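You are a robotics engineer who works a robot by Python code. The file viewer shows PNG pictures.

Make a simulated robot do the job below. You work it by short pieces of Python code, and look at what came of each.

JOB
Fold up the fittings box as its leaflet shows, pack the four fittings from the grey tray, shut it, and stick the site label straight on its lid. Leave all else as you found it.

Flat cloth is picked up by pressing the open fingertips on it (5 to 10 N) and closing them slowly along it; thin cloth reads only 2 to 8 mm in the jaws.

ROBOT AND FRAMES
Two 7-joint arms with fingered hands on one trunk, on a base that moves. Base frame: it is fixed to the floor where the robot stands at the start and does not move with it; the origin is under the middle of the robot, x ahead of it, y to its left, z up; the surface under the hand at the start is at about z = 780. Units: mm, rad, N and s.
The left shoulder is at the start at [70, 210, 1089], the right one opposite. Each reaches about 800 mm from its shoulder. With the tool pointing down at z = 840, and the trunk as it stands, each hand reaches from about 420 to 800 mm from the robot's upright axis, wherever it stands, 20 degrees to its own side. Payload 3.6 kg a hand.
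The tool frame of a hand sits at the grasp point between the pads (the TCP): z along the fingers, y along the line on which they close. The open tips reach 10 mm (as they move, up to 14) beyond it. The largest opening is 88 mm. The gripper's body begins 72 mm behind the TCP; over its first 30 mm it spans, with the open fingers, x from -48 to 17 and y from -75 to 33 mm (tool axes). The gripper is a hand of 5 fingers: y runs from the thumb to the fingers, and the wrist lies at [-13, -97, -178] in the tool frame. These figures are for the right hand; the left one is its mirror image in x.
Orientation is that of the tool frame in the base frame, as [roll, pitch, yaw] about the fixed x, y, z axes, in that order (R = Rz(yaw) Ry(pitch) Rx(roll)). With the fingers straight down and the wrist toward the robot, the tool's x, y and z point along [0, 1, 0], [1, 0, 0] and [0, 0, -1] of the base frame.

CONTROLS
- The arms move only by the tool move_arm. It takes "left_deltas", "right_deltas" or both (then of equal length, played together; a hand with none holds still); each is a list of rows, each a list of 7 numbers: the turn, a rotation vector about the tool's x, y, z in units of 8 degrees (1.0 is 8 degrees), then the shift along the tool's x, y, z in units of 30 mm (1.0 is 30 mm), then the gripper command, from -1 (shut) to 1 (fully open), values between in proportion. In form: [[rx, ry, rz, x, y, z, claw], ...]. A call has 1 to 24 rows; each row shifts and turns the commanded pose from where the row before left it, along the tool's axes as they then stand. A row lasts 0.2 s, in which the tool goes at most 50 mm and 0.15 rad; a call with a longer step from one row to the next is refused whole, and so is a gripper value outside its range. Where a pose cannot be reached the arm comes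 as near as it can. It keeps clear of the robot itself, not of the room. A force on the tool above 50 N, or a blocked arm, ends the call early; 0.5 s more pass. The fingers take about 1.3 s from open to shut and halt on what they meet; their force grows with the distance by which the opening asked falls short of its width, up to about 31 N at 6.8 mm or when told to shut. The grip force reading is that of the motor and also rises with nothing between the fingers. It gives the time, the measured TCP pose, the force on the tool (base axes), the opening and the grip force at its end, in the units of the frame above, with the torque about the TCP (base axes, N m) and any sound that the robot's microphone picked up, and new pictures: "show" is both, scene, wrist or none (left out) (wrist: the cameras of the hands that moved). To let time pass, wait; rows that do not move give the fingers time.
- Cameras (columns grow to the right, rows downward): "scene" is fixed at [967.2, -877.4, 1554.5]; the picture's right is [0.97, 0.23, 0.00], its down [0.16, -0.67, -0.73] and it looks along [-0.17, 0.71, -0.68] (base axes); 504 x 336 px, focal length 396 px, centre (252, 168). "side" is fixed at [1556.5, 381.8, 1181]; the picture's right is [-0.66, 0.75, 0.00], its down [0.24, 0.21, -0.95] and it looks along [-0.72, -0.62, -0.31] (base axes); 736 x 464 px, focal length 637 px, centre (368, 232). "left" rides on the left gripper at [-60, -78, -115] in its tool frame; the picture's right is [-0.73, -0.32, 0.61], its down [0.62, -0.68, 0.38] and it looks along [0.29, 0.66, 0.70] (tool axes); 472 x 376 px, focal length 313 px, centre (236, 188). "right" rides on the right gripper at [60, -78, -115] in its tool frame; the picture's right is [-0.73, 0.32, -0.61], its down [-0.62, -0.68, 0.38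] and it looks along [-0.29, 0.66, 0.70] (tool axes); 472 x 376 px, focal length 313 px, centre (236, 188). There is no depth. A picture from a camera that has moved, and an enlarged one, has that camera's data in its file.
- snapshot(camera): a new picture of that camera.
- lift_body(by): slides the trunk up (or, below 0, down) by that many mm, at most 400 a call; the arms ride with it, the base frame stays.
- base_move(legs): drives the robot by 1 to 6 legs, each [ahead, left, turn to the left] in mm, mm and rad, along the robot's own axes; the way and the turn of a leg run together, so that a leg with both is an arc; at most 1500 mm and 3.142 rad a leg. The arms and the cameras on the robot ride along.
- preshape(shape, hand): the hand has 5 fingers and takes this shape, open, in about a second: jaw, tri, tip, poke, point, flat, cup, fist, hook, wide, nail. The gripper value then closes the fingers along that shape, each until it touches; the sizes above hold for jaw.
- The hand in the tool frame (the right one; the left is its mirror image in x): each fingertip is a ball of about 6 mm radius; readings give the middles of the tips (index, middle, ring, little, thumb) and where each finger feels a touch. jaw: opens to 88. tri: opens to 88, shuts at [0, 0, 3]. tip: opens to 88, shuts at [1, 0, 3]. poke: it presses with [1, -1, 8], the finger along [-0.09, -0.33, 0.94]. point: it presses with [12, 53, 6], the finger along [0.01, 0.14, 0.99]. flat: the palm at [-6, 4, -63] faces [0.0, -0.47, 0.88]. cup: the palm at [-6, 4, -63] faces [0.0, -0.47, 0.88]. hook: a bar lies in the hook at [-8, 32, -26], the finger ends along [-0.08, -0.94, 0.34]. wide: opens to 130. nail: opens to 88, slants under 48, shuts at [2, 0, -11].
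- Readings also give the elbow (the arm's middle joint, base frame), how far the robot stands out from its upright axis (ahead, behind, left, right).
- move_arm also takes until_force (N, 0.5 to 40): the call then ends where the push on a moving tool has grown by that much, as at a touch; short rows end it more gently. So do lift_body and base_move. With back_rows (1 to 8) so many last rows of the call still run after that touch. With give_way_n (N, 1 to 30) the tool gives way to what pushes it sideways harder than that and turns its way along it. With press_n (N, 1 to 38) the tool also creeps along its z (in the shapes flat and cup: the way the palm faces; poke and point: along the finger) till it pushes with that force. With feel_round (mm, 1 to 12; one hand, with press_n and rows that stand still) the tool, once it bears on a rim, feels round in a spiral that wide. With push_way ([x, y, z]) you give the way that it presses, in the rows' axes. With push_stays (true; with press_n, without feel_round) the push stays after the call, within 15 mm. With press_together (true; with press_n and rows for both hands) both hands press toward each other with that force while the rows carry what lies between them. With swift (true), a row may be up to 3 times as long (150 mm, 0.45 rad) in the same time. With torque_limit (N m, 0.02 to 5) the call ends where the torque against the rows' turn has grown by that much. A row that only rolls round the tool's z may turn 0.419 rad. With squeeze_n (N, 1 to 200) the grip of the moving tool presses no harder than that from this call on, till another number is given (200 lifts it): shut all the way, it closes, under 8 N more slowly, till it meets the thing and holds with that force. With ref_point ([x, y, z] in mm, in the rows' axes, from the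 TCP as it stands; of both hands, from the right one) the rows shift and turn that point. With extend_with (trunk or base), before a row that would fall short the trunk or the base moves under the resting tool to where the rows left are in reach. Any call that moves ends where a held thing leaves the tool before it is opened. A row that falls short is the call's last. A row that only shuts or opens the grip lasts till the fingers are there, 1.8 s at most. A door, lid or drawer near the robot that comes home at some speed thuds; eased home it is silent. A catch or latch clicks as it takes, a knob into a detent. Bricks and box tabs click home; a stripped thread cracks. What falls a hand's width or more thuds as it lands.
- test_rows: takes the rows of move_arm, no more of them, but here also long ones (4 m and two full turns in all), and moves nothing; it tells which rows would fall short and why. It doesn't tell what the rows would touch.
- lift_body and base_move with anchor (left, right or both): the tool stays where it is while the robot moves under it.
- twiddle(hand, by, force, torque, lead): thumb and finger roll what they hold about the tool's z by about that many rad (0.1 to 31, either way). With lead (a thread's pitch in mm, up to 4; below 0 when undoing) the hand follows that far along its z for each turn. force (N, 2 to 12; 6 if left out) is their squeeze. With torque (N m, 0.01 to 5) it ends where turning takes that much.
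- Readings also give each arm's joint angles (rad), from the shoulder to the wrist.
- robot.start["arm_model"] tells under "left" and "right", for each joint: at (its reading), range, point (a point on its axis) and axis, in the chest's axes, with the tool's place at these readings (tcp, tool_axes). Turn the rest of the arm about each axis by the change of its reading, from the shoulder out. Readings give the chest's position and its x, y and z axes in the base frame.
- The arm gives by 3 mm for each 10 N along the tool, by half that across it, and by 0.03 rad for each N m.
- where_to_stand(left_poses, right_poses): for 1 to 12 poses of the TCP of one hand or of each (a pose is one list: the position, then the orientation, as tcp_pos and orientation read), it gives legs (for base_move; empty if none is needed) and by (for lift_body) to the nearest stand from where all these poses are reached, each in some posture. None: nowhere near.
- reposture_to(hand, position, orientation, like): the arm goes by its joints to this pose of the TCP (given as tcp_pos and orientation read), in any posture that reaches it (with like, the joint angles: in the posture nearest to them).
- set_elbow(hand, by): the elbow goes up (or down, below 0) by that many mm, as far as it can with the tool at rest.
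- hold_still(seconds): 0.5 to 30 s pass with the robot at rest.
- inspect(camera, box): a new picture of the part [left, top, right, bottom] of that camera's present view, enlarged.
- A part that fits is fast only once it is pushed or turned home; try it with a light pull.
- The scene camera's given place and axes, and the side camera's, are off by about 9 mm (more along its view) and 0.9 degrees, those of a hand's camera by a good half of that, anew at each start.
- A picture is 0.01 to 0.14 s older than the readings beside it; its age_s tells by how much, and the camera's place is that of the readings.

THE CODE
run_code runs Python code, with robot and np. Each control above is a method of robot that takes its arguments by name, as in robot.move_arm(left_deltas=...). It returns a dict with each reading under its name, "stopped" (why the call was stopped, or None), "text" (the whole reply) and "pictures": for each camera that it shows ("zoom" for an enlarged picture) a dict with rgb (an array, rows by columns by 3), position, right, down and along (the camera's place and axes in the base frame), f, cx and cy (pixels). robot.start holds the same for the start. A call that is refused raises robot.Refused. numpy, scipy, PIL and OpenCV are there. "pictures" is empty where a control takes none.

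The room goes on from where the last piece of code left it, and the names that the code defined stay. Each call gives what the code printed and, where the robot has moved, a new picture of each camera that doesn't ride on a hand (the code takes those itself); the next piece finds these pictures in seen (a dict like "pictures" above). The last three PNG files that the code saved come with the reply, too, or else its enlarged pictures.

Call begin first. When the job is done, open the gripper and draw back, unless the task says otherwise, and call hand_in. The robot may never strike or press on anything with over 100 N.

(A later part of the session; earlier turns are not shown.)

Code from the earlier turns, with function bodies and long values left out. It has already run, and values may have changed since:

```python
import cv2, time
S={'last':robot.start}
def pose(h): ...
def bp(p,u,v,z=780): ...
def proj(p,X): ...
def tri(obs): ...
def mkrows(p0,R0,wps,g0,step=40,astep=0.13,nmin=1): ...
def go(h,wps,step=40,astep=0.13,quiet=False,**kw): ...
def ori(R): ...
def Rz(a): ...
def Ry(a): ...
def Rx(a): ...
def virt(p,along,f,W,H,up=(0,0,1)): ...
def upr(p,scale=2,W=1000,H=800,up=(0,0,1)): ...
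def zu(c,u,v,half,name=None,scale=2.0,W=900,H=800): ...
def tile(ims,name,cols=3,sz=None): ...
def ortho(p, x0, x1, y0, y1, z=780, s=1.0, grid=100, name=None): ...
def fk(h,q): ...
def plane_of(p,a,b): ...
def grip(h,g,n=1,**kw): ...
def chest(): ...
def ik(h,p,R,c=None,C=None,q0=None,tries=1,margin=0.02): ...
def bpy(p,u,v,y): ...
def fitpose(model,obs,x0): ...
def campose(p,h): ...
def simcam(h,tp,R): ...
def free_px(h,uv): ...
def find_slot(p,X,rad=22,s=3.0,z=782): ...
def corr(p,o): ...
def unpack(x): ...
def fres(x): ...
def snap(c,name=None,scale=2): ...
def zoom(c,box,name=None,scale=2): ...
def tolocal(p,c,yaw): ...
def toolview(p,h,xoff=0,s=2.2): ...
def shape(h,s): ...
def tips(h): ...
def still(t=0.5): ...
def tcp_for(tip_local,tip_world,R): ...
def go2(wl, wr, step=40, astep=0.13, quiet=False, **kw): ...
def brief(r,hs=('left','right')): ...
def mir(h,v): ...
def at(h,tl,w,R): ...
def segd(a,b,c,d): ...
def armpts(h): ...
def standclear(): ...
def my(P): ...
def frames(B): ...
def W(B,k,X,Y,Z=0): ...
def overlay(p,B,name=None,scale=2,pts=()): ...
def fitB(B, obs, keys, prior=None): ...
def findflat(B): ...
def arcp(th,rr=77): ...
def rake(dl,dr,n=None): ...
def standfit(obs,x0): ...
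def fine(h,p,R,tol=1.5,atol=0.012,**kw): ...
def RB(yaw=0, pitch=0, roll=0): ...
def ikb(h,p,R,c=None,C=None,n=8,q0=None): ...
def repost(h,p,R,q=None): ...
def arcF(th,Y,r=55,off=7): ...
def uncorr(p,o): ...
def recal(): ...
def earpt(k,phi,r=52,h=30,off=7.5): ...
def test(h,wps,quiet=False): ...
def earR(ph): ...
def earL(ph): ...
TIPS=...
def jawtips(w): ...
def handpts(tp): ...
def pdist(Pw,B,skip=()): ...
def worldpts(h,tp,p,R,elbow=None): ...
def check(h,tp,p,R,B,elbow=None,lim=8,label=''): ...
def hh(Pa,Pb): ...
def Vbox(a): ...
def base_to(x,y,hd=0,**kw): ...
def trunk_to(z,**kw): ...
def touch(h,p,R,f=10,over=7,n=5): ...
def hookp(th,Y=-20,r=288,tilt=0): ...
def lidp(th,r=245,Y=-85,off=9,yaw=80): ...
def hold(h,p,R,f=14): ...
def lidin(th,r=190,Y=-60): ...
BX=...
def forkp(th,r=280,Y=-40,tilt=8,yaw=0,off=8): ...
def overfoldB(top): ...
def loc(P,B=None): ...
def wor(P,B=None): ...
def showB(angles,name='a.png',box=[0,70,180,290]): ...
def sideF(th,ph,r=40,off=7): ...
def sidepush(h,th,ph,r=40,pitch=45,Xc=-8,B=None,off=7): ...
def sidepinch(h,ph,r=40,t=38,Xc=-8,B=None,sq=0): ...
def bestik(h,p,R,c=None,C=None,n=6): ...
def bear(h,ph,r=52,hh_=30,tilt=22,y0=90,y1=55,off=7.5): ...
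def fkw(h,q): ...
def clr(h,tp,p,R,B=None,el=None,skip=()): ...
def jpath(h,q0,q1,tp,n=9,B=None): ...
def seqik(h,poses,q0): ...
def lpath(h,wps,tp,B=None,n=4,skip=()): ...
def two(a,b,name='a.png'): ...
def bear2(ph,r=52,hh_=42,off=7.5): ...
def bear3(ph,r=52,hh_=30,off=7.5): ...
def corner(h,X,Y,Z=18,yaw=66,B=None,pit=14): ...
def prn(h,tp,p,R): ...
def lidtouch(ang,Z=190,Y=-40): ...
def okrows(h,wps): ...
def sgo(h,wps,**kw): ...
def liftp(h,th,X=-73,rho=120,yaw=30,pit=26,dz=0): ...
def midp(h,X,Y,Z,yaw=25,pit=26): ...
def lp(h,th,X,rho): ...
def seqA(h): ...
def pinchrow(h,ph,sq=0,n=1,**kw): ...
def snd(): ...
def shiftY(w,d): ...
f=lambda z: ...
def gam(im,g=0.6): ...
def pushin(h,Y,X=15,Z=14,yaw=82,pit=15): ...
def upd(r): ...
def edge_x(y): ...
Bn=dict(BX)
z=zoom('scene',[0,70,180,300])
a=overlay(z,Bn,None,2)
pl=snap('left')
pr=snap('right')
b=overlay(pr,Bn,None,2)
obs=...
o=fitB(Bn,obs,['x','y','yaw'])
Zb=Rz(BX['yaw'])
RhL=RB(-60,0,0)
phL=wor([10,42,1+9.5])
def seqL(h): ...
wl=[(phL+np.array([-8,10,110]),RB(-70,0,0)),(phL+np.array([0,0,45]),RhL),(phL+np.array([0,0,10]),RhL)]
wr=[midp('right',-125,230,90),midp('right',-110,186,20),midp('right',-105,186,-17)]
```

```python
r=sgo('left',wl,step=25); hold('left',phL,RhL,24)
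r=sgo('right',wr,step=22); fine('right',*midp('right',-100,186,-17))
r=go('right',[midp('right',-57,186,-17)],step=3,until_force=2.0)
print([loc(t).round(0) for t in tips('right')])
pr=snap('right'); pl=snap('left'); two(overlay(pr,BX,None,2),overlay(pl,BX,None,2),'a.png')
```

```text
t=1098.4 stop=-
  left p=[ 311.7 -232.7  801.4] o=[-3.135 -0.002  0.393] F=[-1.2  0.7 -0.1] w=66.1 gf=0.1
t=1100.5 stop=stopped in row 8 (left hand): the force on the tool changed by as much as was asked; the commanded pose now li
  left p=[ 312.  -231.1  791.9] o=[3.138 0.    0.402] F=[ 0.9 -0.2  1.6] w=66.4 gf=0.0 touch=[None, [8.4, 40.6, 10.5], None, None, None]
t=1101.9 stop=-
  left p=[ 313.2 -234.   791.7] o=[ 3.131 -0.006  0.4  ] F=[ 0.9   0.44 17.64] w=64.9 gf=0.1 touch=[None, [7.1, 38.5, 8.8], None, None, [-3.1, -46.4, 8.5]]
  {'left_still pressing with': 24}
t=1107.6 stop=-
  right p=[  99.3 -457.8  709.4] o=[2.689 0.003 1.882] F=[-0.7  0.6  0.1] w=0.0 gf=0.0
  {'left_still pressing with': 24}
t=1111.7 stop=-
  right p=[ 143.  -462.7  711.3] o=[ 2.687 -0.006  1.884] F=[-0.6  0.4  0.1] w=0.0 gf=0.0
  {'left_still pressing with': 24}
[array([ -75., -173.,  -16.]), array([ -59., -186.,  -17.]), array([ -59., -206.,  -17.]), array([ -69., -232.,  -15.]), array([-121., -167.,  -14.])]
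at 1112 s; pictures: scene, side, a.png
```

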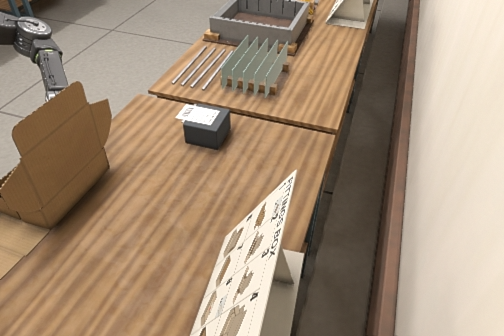

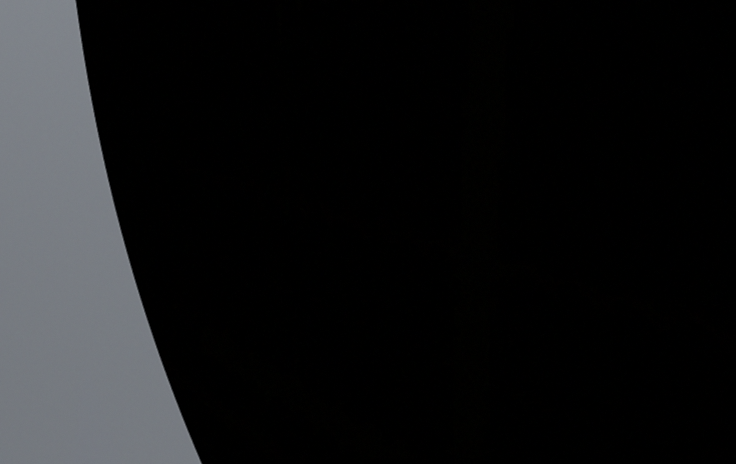

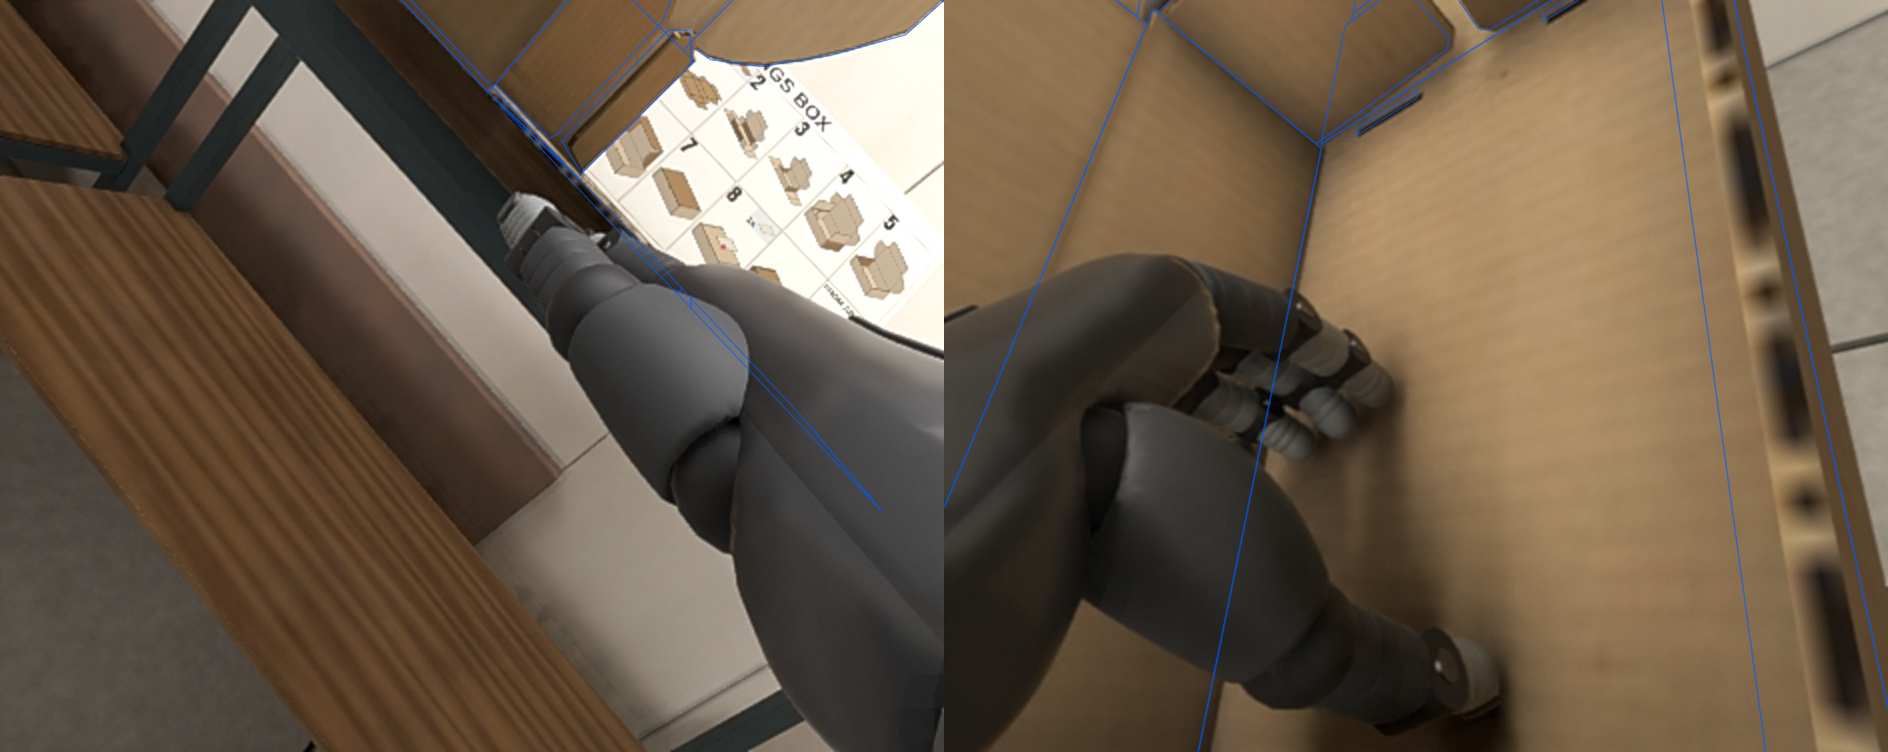

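```python
BX['F']=88
wr=[midp('right',-60,186,0),midp('right',-60,186,14),lp('right',25,-76,55),lp('right',32,-62,70),lp('right',38,-50,85),lp('right',45,-45,100)]
r=sgo('right',wr,step=6)
r=sgo('right',[liftp('right',th,-35,100,yaw=yw,pit=26) for th,yw in ((52,30),(60,35),(68,40),(76,45))],step=7)
B=dict(BX); B['SR']=74; B['sR']=B['IR']=2
pr=snap('right'); a=overlay(pr,B,None,2); z=zoom('scene',[0,120,120,280]); b=overlay(z,B,None,2); two(a,b,'a.png')
```

```text
t=1116.1 stop=-
  right p=[ 171.4 -491.2  793.4] o=[2.687 0.002 1.884] F=[-1.  -1.4 -1.1] w=0.0 gf=0.1 touch=[[12.6, 85.0, -27.1], None, None, None, None]
  {'left_still pressing with': 24}
t=1119.4 stop=-
  right p=[ 195.9 -466.6  824.1] o=[ 2.687 -0.003  2.229] F=[ 0.  -1.   0.4] w=0.0 gf=0.0 touch=[[14.2, 88.1, -20.5], None, None, None, None]
  {'left_still pressing with': 24}
at 1119 s; pictures: scene, side, a.png
```

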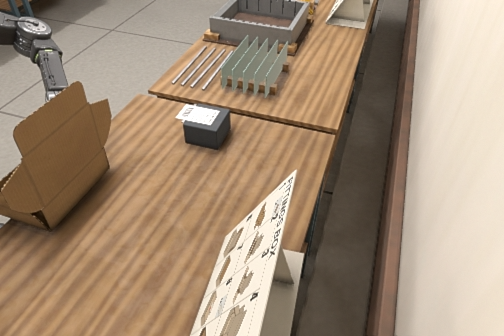

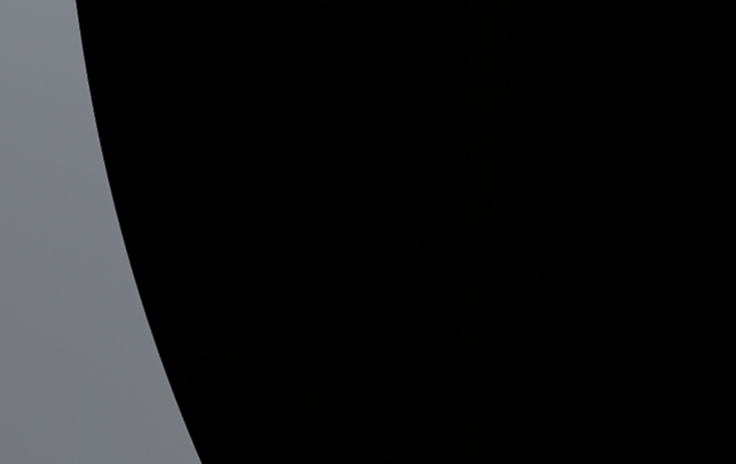

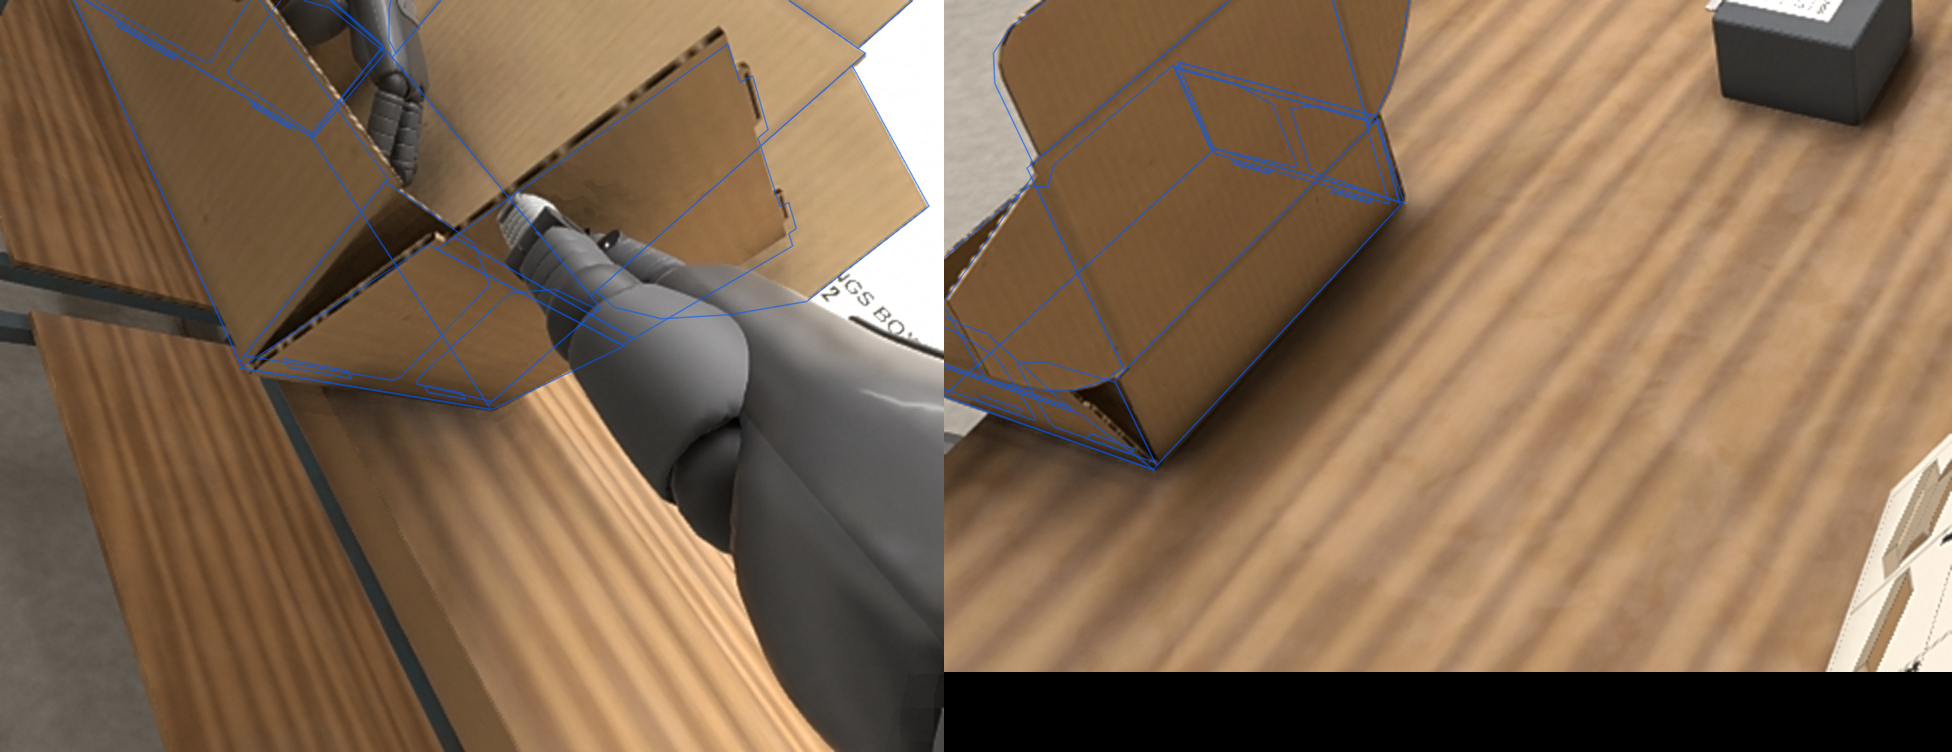

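```python
BX['B']=86.7; BX['F']=87.5
r=sgo('right',[liftp('right',th,-35,100,yaw=45,pit=26) for th in (81,87)],step=5)
r=sgo('right',[liftp('right',th,-35,100,yaw=45,pit=26) for th in (75,62,48)]+[liftp('right',42,-60,110,yaw=50,pit=26)],step=14,quiet=True)
BX['SR']=52
pr=snap('right'); overlay(pr,BX,'a.png',2)
w=[midp('right',-70,290,110,yaw=60)]
lpath('right',w,TIPS['flat']); r=sgo('right',w,step=25)
shape('right','jaw')
p0,R0,_=sidepush('right',54,0,pitch=47)
wr=[(p0+Zb@np.array([-25,-60,10]),RB(75,40,0),1.0),(p0+Zb@np.array([0,-35,0]),R0),(p0+Zb@np.array([0,-15,0]),R0)]
lpath('right',wr,TIPS['jaw']); print(okrows('right',wr+seqA('right')[1:]))
```

```text
t=1120.9 stop=-
  right p=[ 200.2 -447.7  825.9] o=[2.685 0.003 2.239] F=[-0.7 -0.7 -0.3] w=80.3 gf=0.1 touch=[[14.5, 87.0, -19.3], None, None, None, None]
  {'left_still pressing with': 24}
[('IR', 29, 0, 73)]
t=1124.4 stop=-
  right p=[ 139.5 -601.7  837.2] o=[2.688 0.001 2.493] F=[0.5 0.5 0.6] w=0.0 gf=0.1
  {'left_still pressing with': 24}
[('IR', 36, 0, 86), ('IR', 23, 1, 19), ('IR', 7, 1, 19)]
(True, 'every row is in reach\nright fingertips at the last pose, as now bent (base frame): [[276.0, -341.0, 821.0], [290.0, -342.0, 820.0], [305.0, -339.0, 825.0], [318.0, -346.0, 841.0], [263.0, -435.0, 820.0]]')
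at 1125 s; pictures: scene, side, a.png
```

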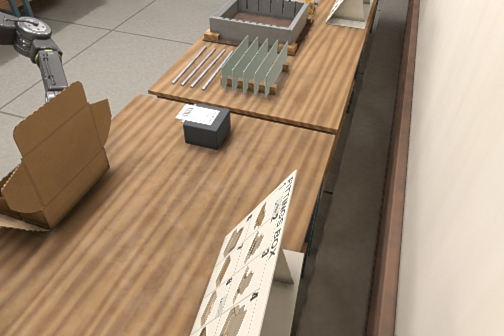

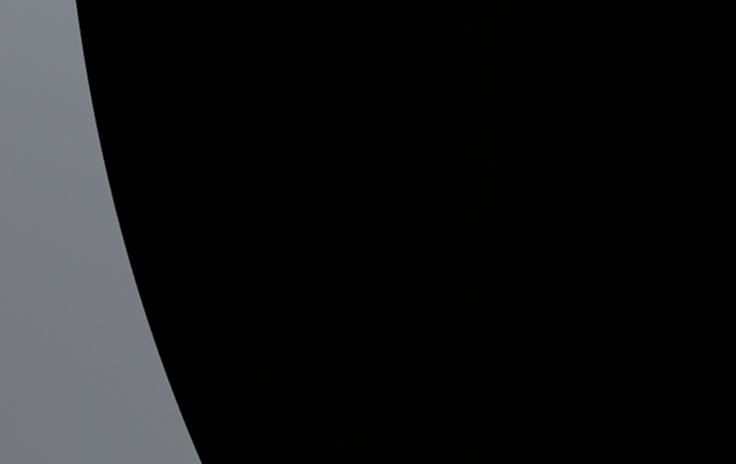

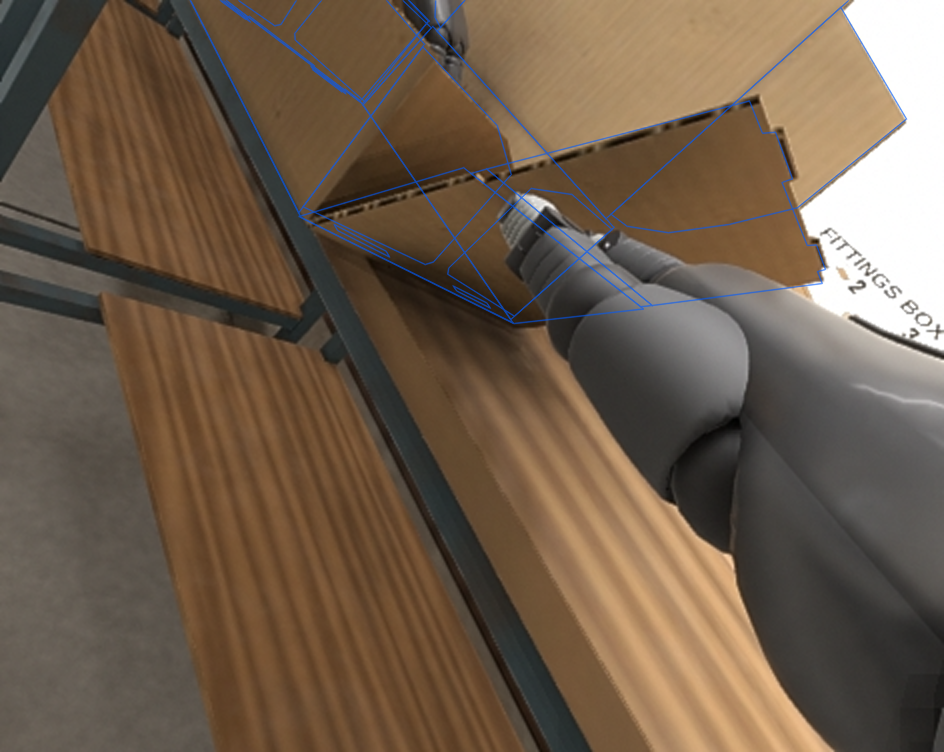

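```python
r=sgo('right',wr,step=25,squeeze_n=200); fine('right',*wr[-1][:2])
r=sgo('right',[sidepush('right',th,0,r=45,pitch=46) for th in (54,62,70,78,85,90)],step=8,quiet=True)
r=sgo('right',[sidepush('right',90,ph,r=45) for ph in (8,16,24,32,40,48)],step=5); still(0.5)
B=dict(BX); B['SR']=90; B['sR']=B['IR']=24
pr=snap('right'); a=overlay(pr,B,None,2); z=zoom('scene',[0,120,120,280]); b=overlay(z,B,None,2); two(a,b,'a.png')
r=sgo('right',[sidepush('right',90,ph,r=45) for ph in (56,64,72,80,88)],step=5); still(0.5)
print(S['last']['right_mean force'],[loc(t).round(0) for t in tips('right')])
KW=dict(r=45,t=35)
r=sgo('right',[shiftY(pinchrow('right',92,n=4,**KW),-0.8)],squeeze_n=14); still(0.5)
r=sgo('right',[shiftY(pinchrow('right',ph,sq=2,**KW),-0.8) for ph in (102,112,122,132)]); still(0.5)
print(S['last']['right_mean force'],S['last'].get('right_touch'),[loc(t).round(0) for t in tips('right')])
B['sR']=B['IR']=63
pl=snap('left'); a=overlay(pl,B,None,2); pr=snap('right'); b=overlay(pr,B,None,2); two(a,b,'b.png')
```

```text
t=1127.6 stop=-
  right p=[ 257.3 -521.1  842.9] o=[ 2.322 -0.002  3.018] F=[-0.3  1.2 -0.7] w=81.5 gf=0.1
  {'left_still pressing with': 24}
t=1134.4 stop=-
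  right p=[ 271.6 -400.9  868.9] o=[ 2.349 -0.007  3.016] F=[-0.2 -2.3  1.1] w=83.3 gf=0.1 touch=[None, [-7.1, 53.8, 8.6], None, None, None]
  {'left_still pressing with': 24}
t=1137.4 stop=-
  right p=[ 276.2 -379.9  838.1] o=[2.366 0.002 3.024] F=[ 0.  -0.5  2.7] w=80.3 gf=0.1 touch=[[6.0, 45.9, 6.9], [-9.0, 47.0, 7.3], None, None, None]
  {'left_still pressing with': 24}
[-0.02, -0.46, 2.33] [array([-12., -74.,  88.]), array([  2., -71.,  87.]), array([ 16., -74.,  91.]), array([ 29., -86., 104.]), array([  -6., -145.,   20.])]
t=1140.0 stop=-
  right p=[ 274.4 -374.7  844.3] o=[2.385 0.002 3.022] F=[0.7 0.1 1.4] w=70.8 gf=4.9 touch=[[4.8, 34.6, 7.2], None, None, None, [0.3, -34.7, 7.2]]
  {'left_still pressing with': 24}
t=1142.0 stop=-
  right p=[ 276.1 -376.6  831.4] o=[ 2.759 -0.001  3.014] F=[-0.6 -1.1  2.3] w=39.8 gf=5.2 touch=[[5.8, 20.4, 4.6], None, None, None, [1.3, -22.0, 5.6]]
  {'left_still pressing with': 24}
[-0.87, -0.43, 2.11] [[4.7, 19.3, 6.1], None, None, None, [0.8, -21.9, 5.4]] [array([-13., -84.,  54.]), array([  2., -81.,  56.]), array([ 16., -80.,  59.]), array([ 29., -91.,  66.]), array([  -8., -130.,   37.])]
at 1143 s; pictures: scene, side, a.png, b.png
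```

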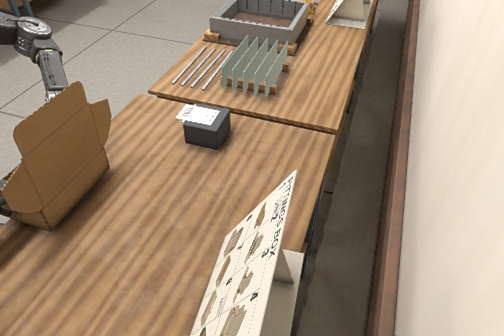

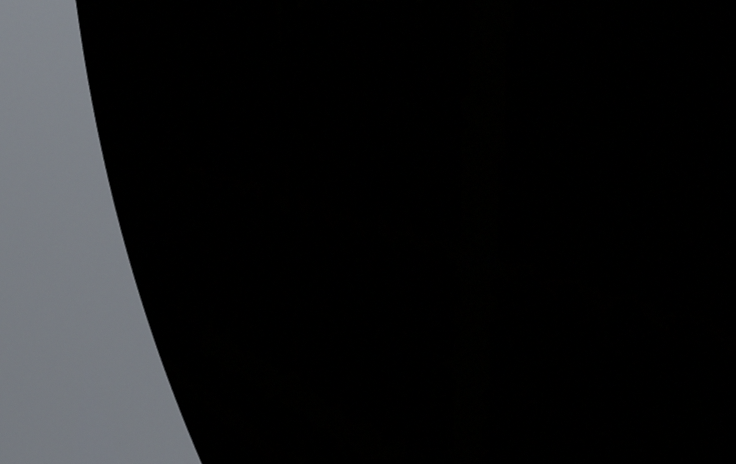

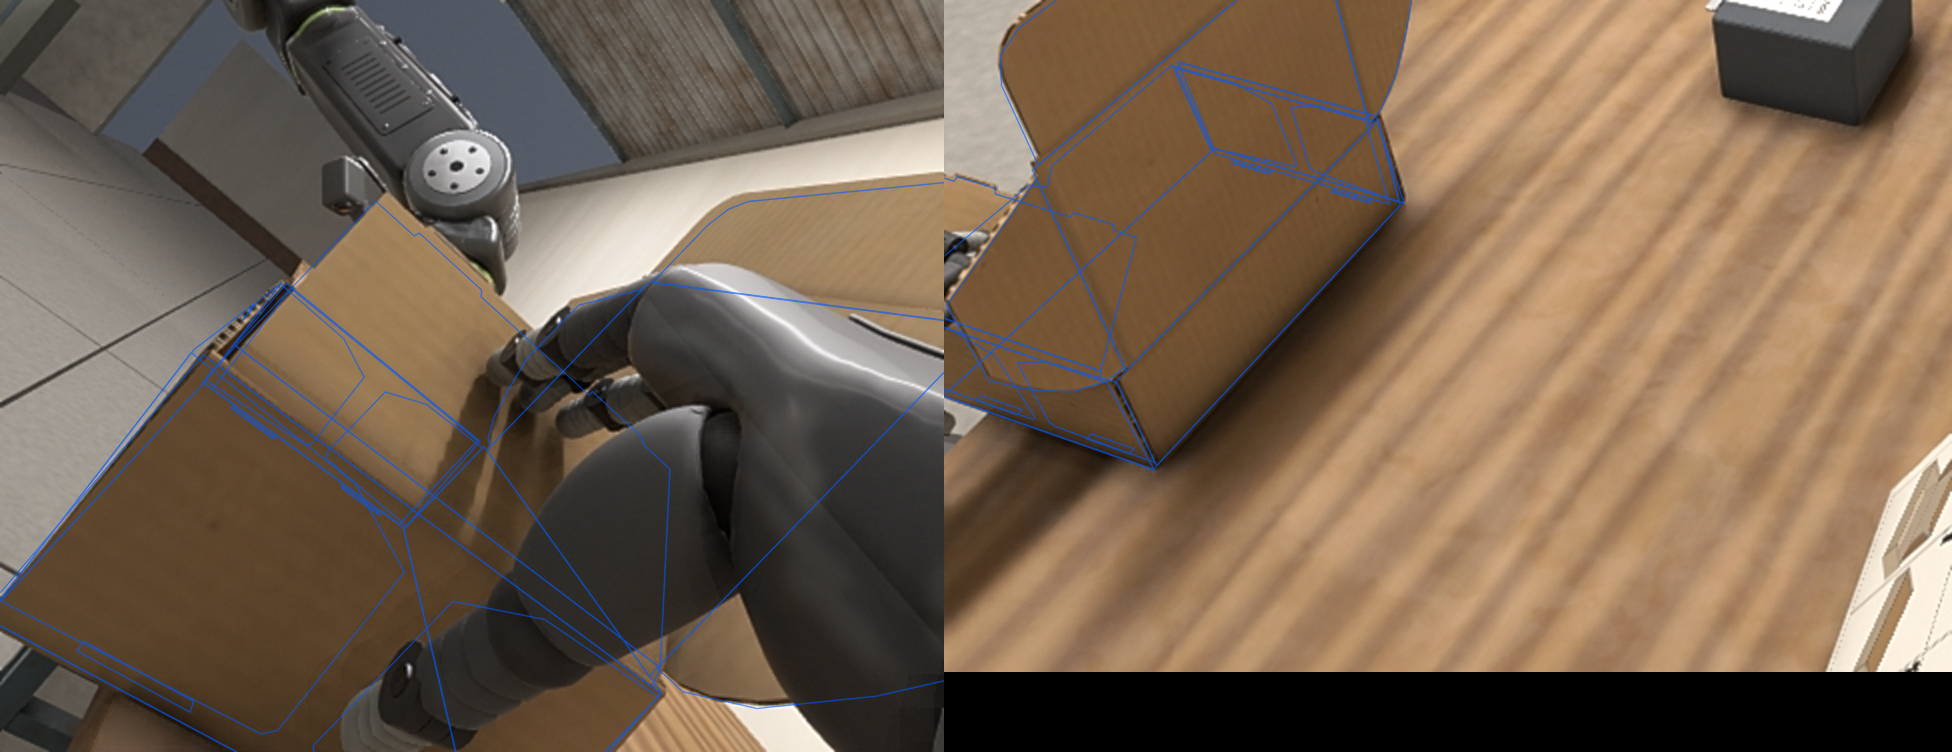

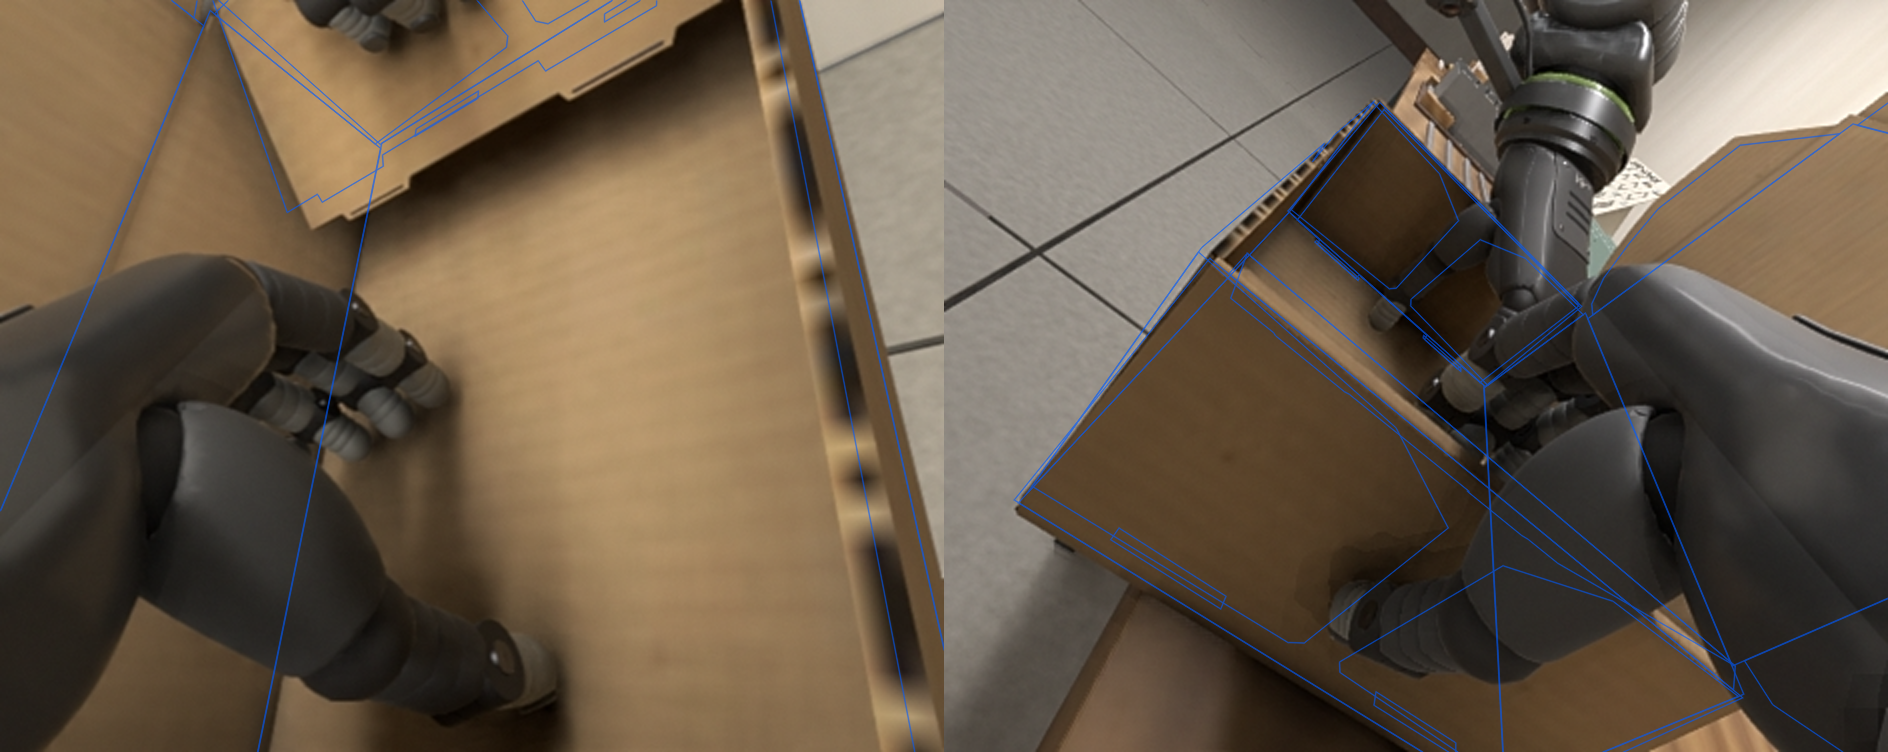

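```python
def st(h): print('  ',S['last'][h+'_mean force'],S['last'][h+'_gripper_force'],[loc(t).round(0).tolist() for t in tips(h)[[0,1,2,4]]])
r=sgo('right',[shiftY(pinchrow('right',ph,sq=3,**KW),-0.8) for ph in (142,151,160,170)],quiet=True); still(0.5); st('right')
p,R,g,n=shiftY(pinchrow('right',178,sq=3,**KW),1.5)
r=sgo('right',[(p,R,-1.0,3)],squeeze_n=22,quiet=True); still(0.7); st('right')
for pit,dz,dy in ((5,1.0,0),(9,1.5,-1.0)):
    r=go('right',[(p+Zb@np.array([0,dy,dz]),RB(90,pit,0),-1.0,3)],squeeze_n=30,quiet=True); still(0.7); st('right')
pl=snap('left'); a=cv2.resize(pl['rgb'],None,fx=2,fy=2,interpolation=cv2.INTER_CUBIC)
z2=zoom('left',[180,30,265,90]); two(a,gam(f(z2)),'b.png')
```

```text
[1.03, 3.64, 5.33] 13.7 [[-13.0, -98.0, 36.0], [3.0, -97.0, 38.0], [16.0, -96.0, 40.0], [-8.0, -130.0, 37.0]]
   [3.21, 10.41, 7.25] 22.2 [[-14.0, -100.0, 35.0], [0.0, -99.0, 37.0], [14.0, -99.0, 38.0], [-9.0, -129.0, 38.0]]
   [0.4, 10.25, 10.57] 30.6 [[-13.0, -103.0, 35.0], [0.0, -102.0, 36.0], [14.0, -103.0, 39.0], [-9.0, -130.0, 36.0]]
   SOUND: heard: click, click
   [-1.05, 5.51, 6.09] 30.0 [[-14.0, -113.0, 36.0], [1.0, -113.0, 38.0], [14.0, -111.0, 42.0], [-9.0, -129.0, 36.0]]
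at 1150 s; pictures: scene, side, b.png
```

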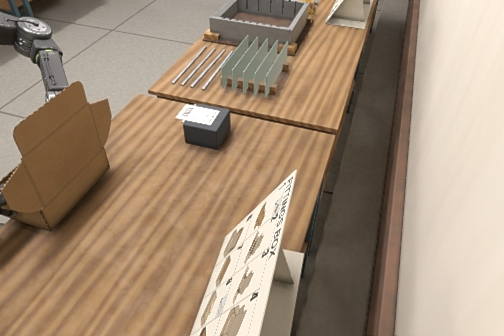

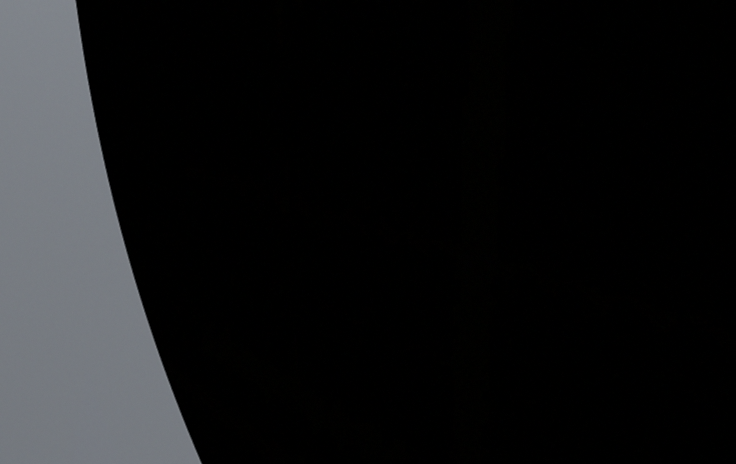

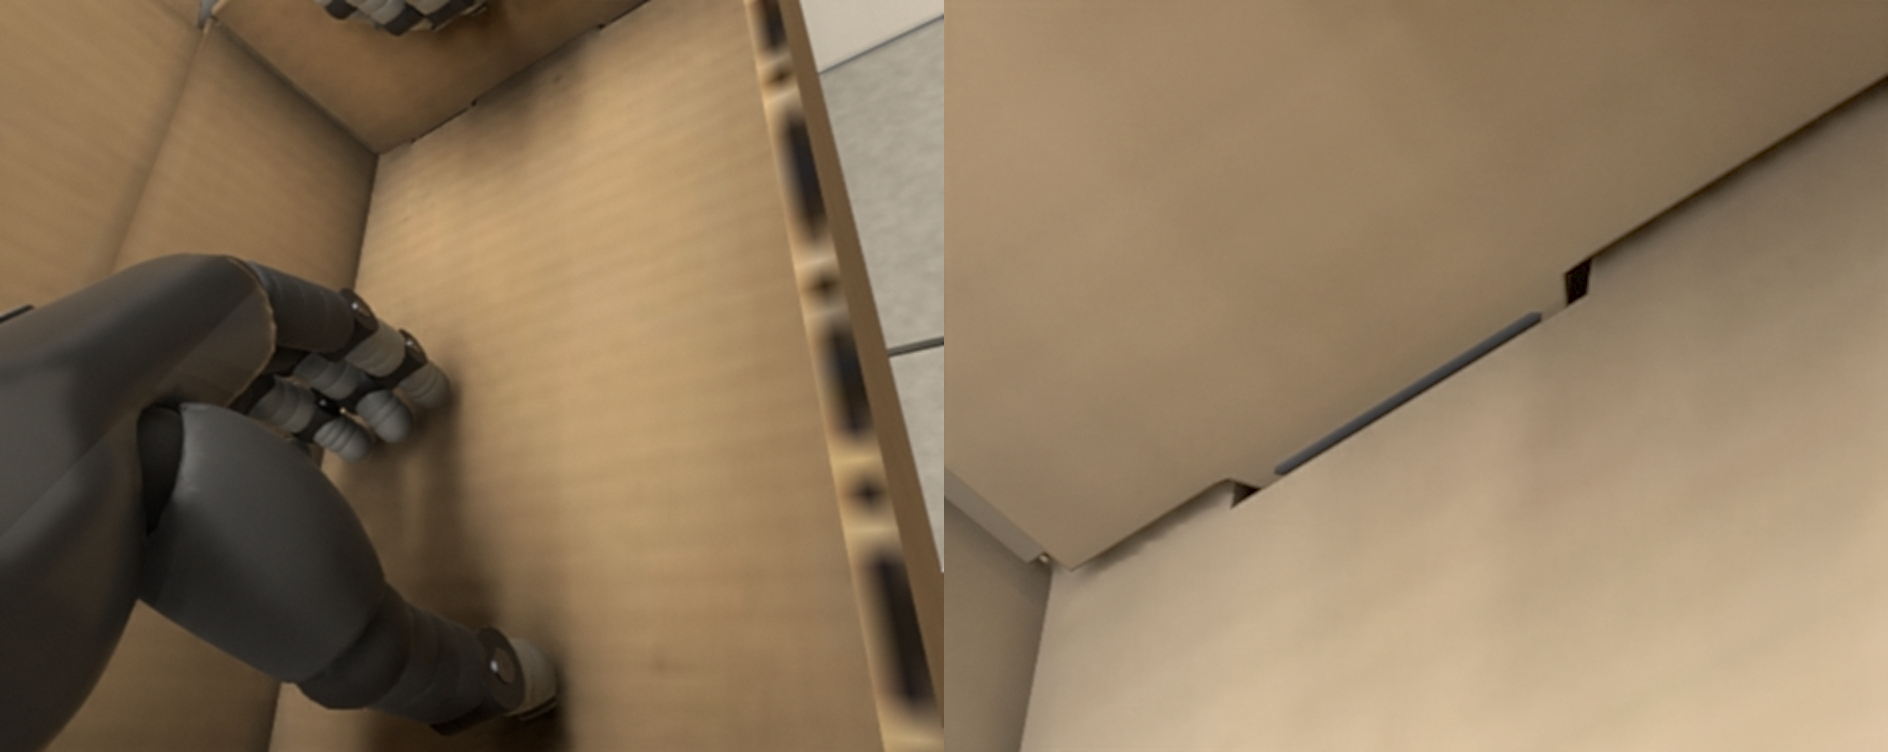

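```python
p,R=pose('right')
r=go('right',[(p+Zb@np.array([0,-1.5,0.5]),RB(90,2,0),-1.0,3)]); still(0.5); st('right')
p,R=pose('right')
r=go('right',[(p,R,0.0,5)],squeeze_n=10); still(0.7)
z2=zoom('left',[180,30,265,90])
BX['SR']=90; BX['sR']=BX['IR']=90
r=sgo('right',[(p+np.array([0,0,80]),R)],step=20)
p,R=pose('left')
r=go('left',[(p+np.array([0,0,8]),R)],step=3,quiet=True)
r=sgo('left',[(p+Zb@np.array([-8,0,60]),R),(p+Zb@np.array([-25,15,125]),R)],step=20)
pl=snap('left'); a=overlay(pl,BX,None,2); pr=snap('right'); b=overlay(pr,BX,None,2); two(a,b,'b.png')
z=zoom('scene',[0,70,180,300]); two(overlay(z,BX,None,2),gam(f(z2)),'a.png')
```

```text
t=1151.5 stop=-
  right p=[ 274.  -391.2  820. ] o=[ 3.103 -0.002  3.015] F=[-0.8  4.8  5.1] w=9.7 gf=30.1 touch=[[4.9, 4.8, 3.1], [-9.5, 6.6, 1.2], [-22.8, 5.3, -1.9], [-35.4, 7.2, -11.1], [1.5, -4.3, 1.2]]
  {'left_still pressing with': 24}
   [0.98, 5.47, 4.44] 29.8 [[-13.0, -113.0, 36.0], [0.0, -112.0, 38.0], [15.0, -111.0, 40.0], [-8.0, -128.0, 37.0]]
t=1155.2 stop=-
  right p=[ 274.1 -391.   820.5] o=[ 3.103 -0.002  3.014] F=[0.29 0.76 0.4 ] w=42.6 gf=0.0
  {'left_still pressing with': 24}
t=1157.3 stop=-
  right p=[ 272.7 -394.5  896.6] o=[ 3.103 -0.002  3.012] F=[ 0.9  0.1 -0.1] w=42.6 gf=0.0
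  {'left_still pressing with': 24}
t=1160.5 stop=-
  left p=[ 289.6 -212.9  914. ] o=[ 3.135 -0.005  0.4  ] F=[-0.7  0.4 -0.7] w=67.4 gf=0.0
at 1160 s; pictures: scene, side, b.png, a.png
```

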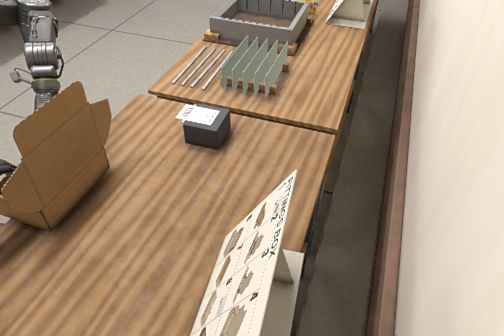

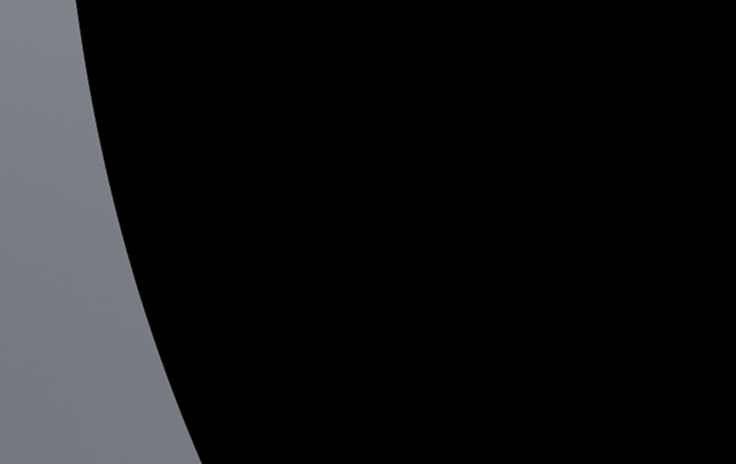

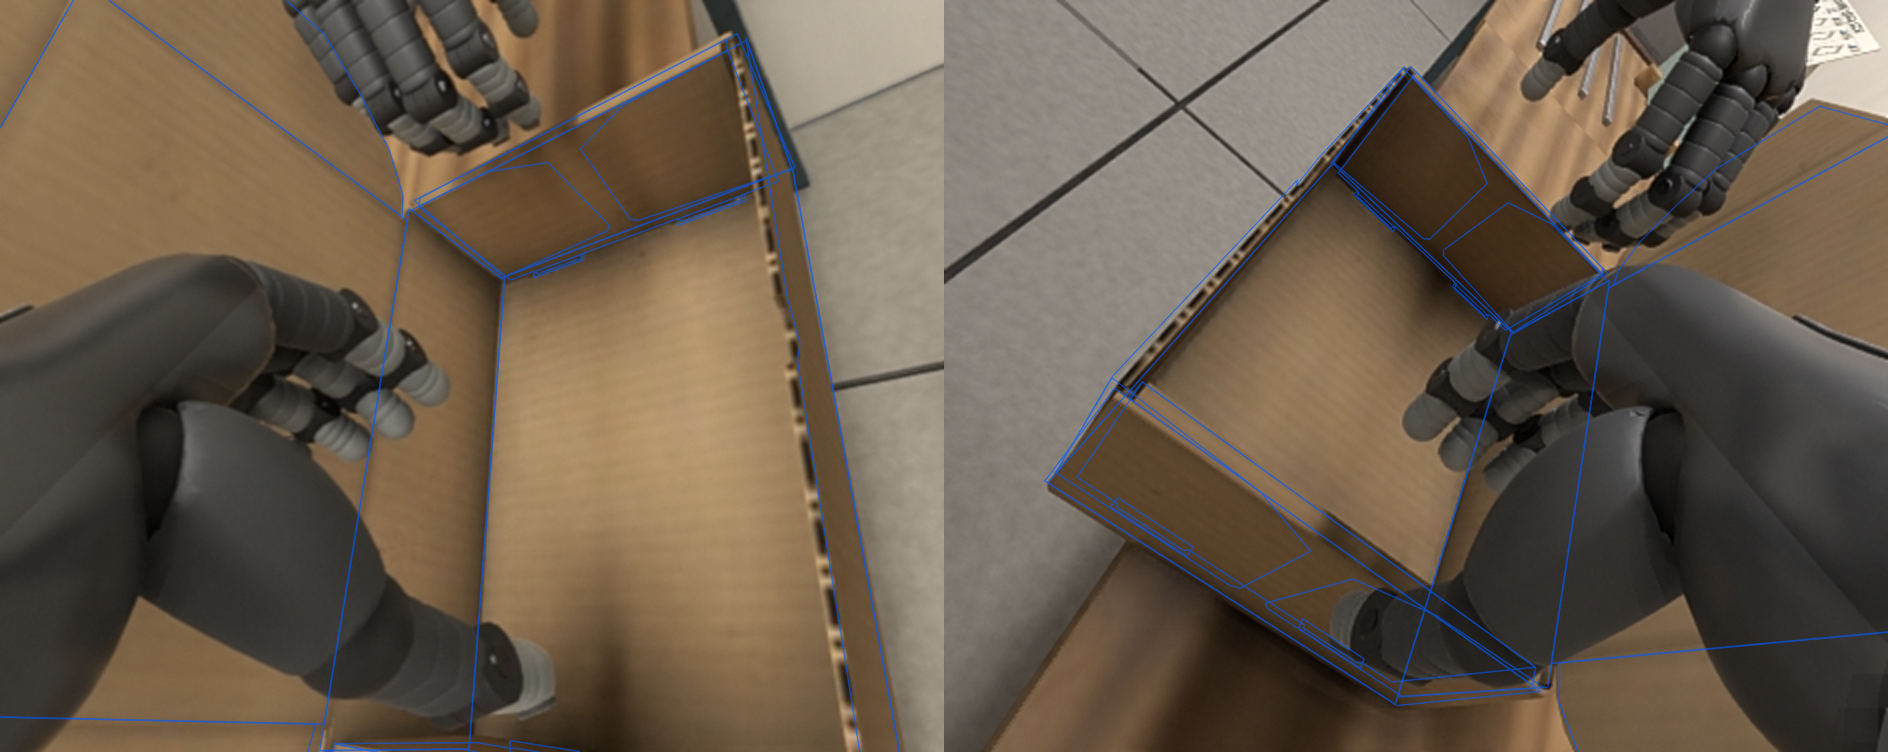

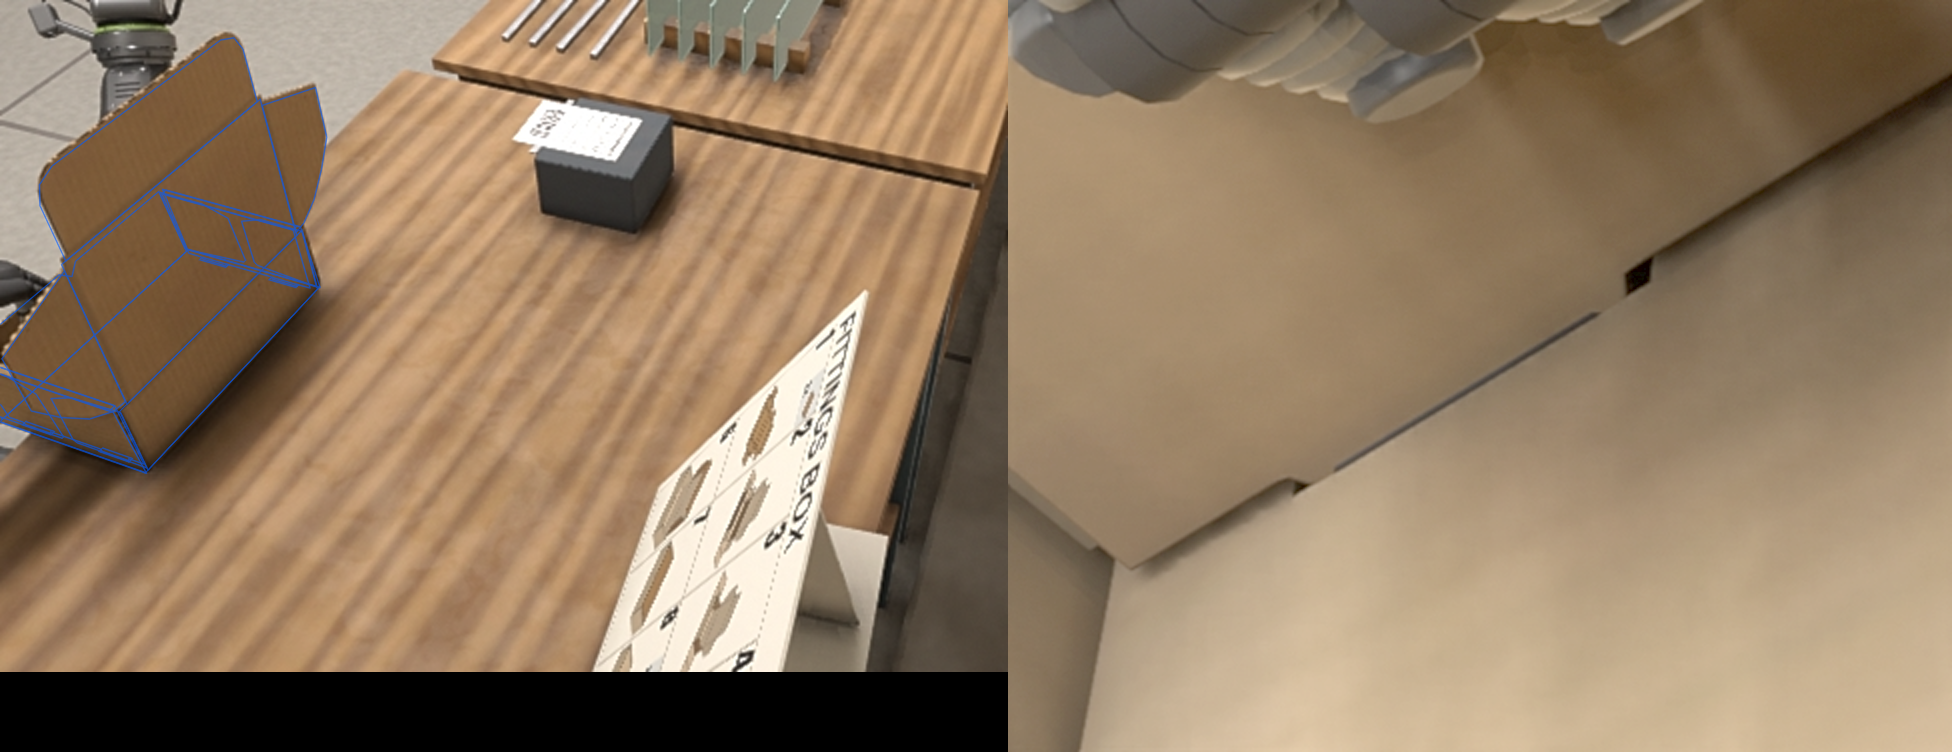

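```python
BX['SL']=BX['SR']=88; BX['sL']=BX['sR']=92
def wallp(h,z=52,B=None,X=-8):
    s=1 if h=='left' else -1; B=B or BX
    return wor([X,s*121.3,z],B),Rz(B['yaw']-BX['yaw'])@RB(-s*90,0,0)
r=sgo('left',[wallp('left',120)+(0.0,)],step=25)
r=go2([wallp('left',52)],[wallp('right',52)],step=15)
for h in ('left','right'): fine(h,*wallp(h,52)); print(h,[loc(t).round(0).tolist() for t in tips(h)[[0,1,2,4]]])
Bt=dict(BX); Bt.update(x=400,y=-320,yaw=0)
print(okrows('left',[wallp('left',52,Bt)])[0],okrows('right',[wallp('right',52,Bt)])[0], S['last']['robot x, y, heading'])
```

```text
t=1162.0 stop=-
  left p=[ 305.1 -151.   902.6] o=[ 3.134 -0.001 -0.124] F=[-0.1  0.6  0. ] w=43.6 gf=0.0
t=1164.1 stop=-
  left p=[ 304.3 -149.5  832.9] o=[-3.138  0.002 -0.124] F=[-1.1 -0.5  0. ] w=43.7 gf=0.1
  right p=[ 273.4 -389.7  834.8] o=[-3.139  0.004  3.024] F=[-0.5  0.4 -0.6] w=42.6 gf=0.0
left [[-13.0, 94.0, 48.0], [2.0, 95.0, 47.0], [16.0, 95.0, 51.0], [-7.0, 150.0, 48.0]]
right [[-14.0, -95.0, 47.0], [0.0, -95.0, 48.0], [15.0, -93.0, 52.0], [-9.0, -151.0, 49.0]]
True True [-206.7, -306.7, 0.004]
at 1165 s; pictures: scene, side
```

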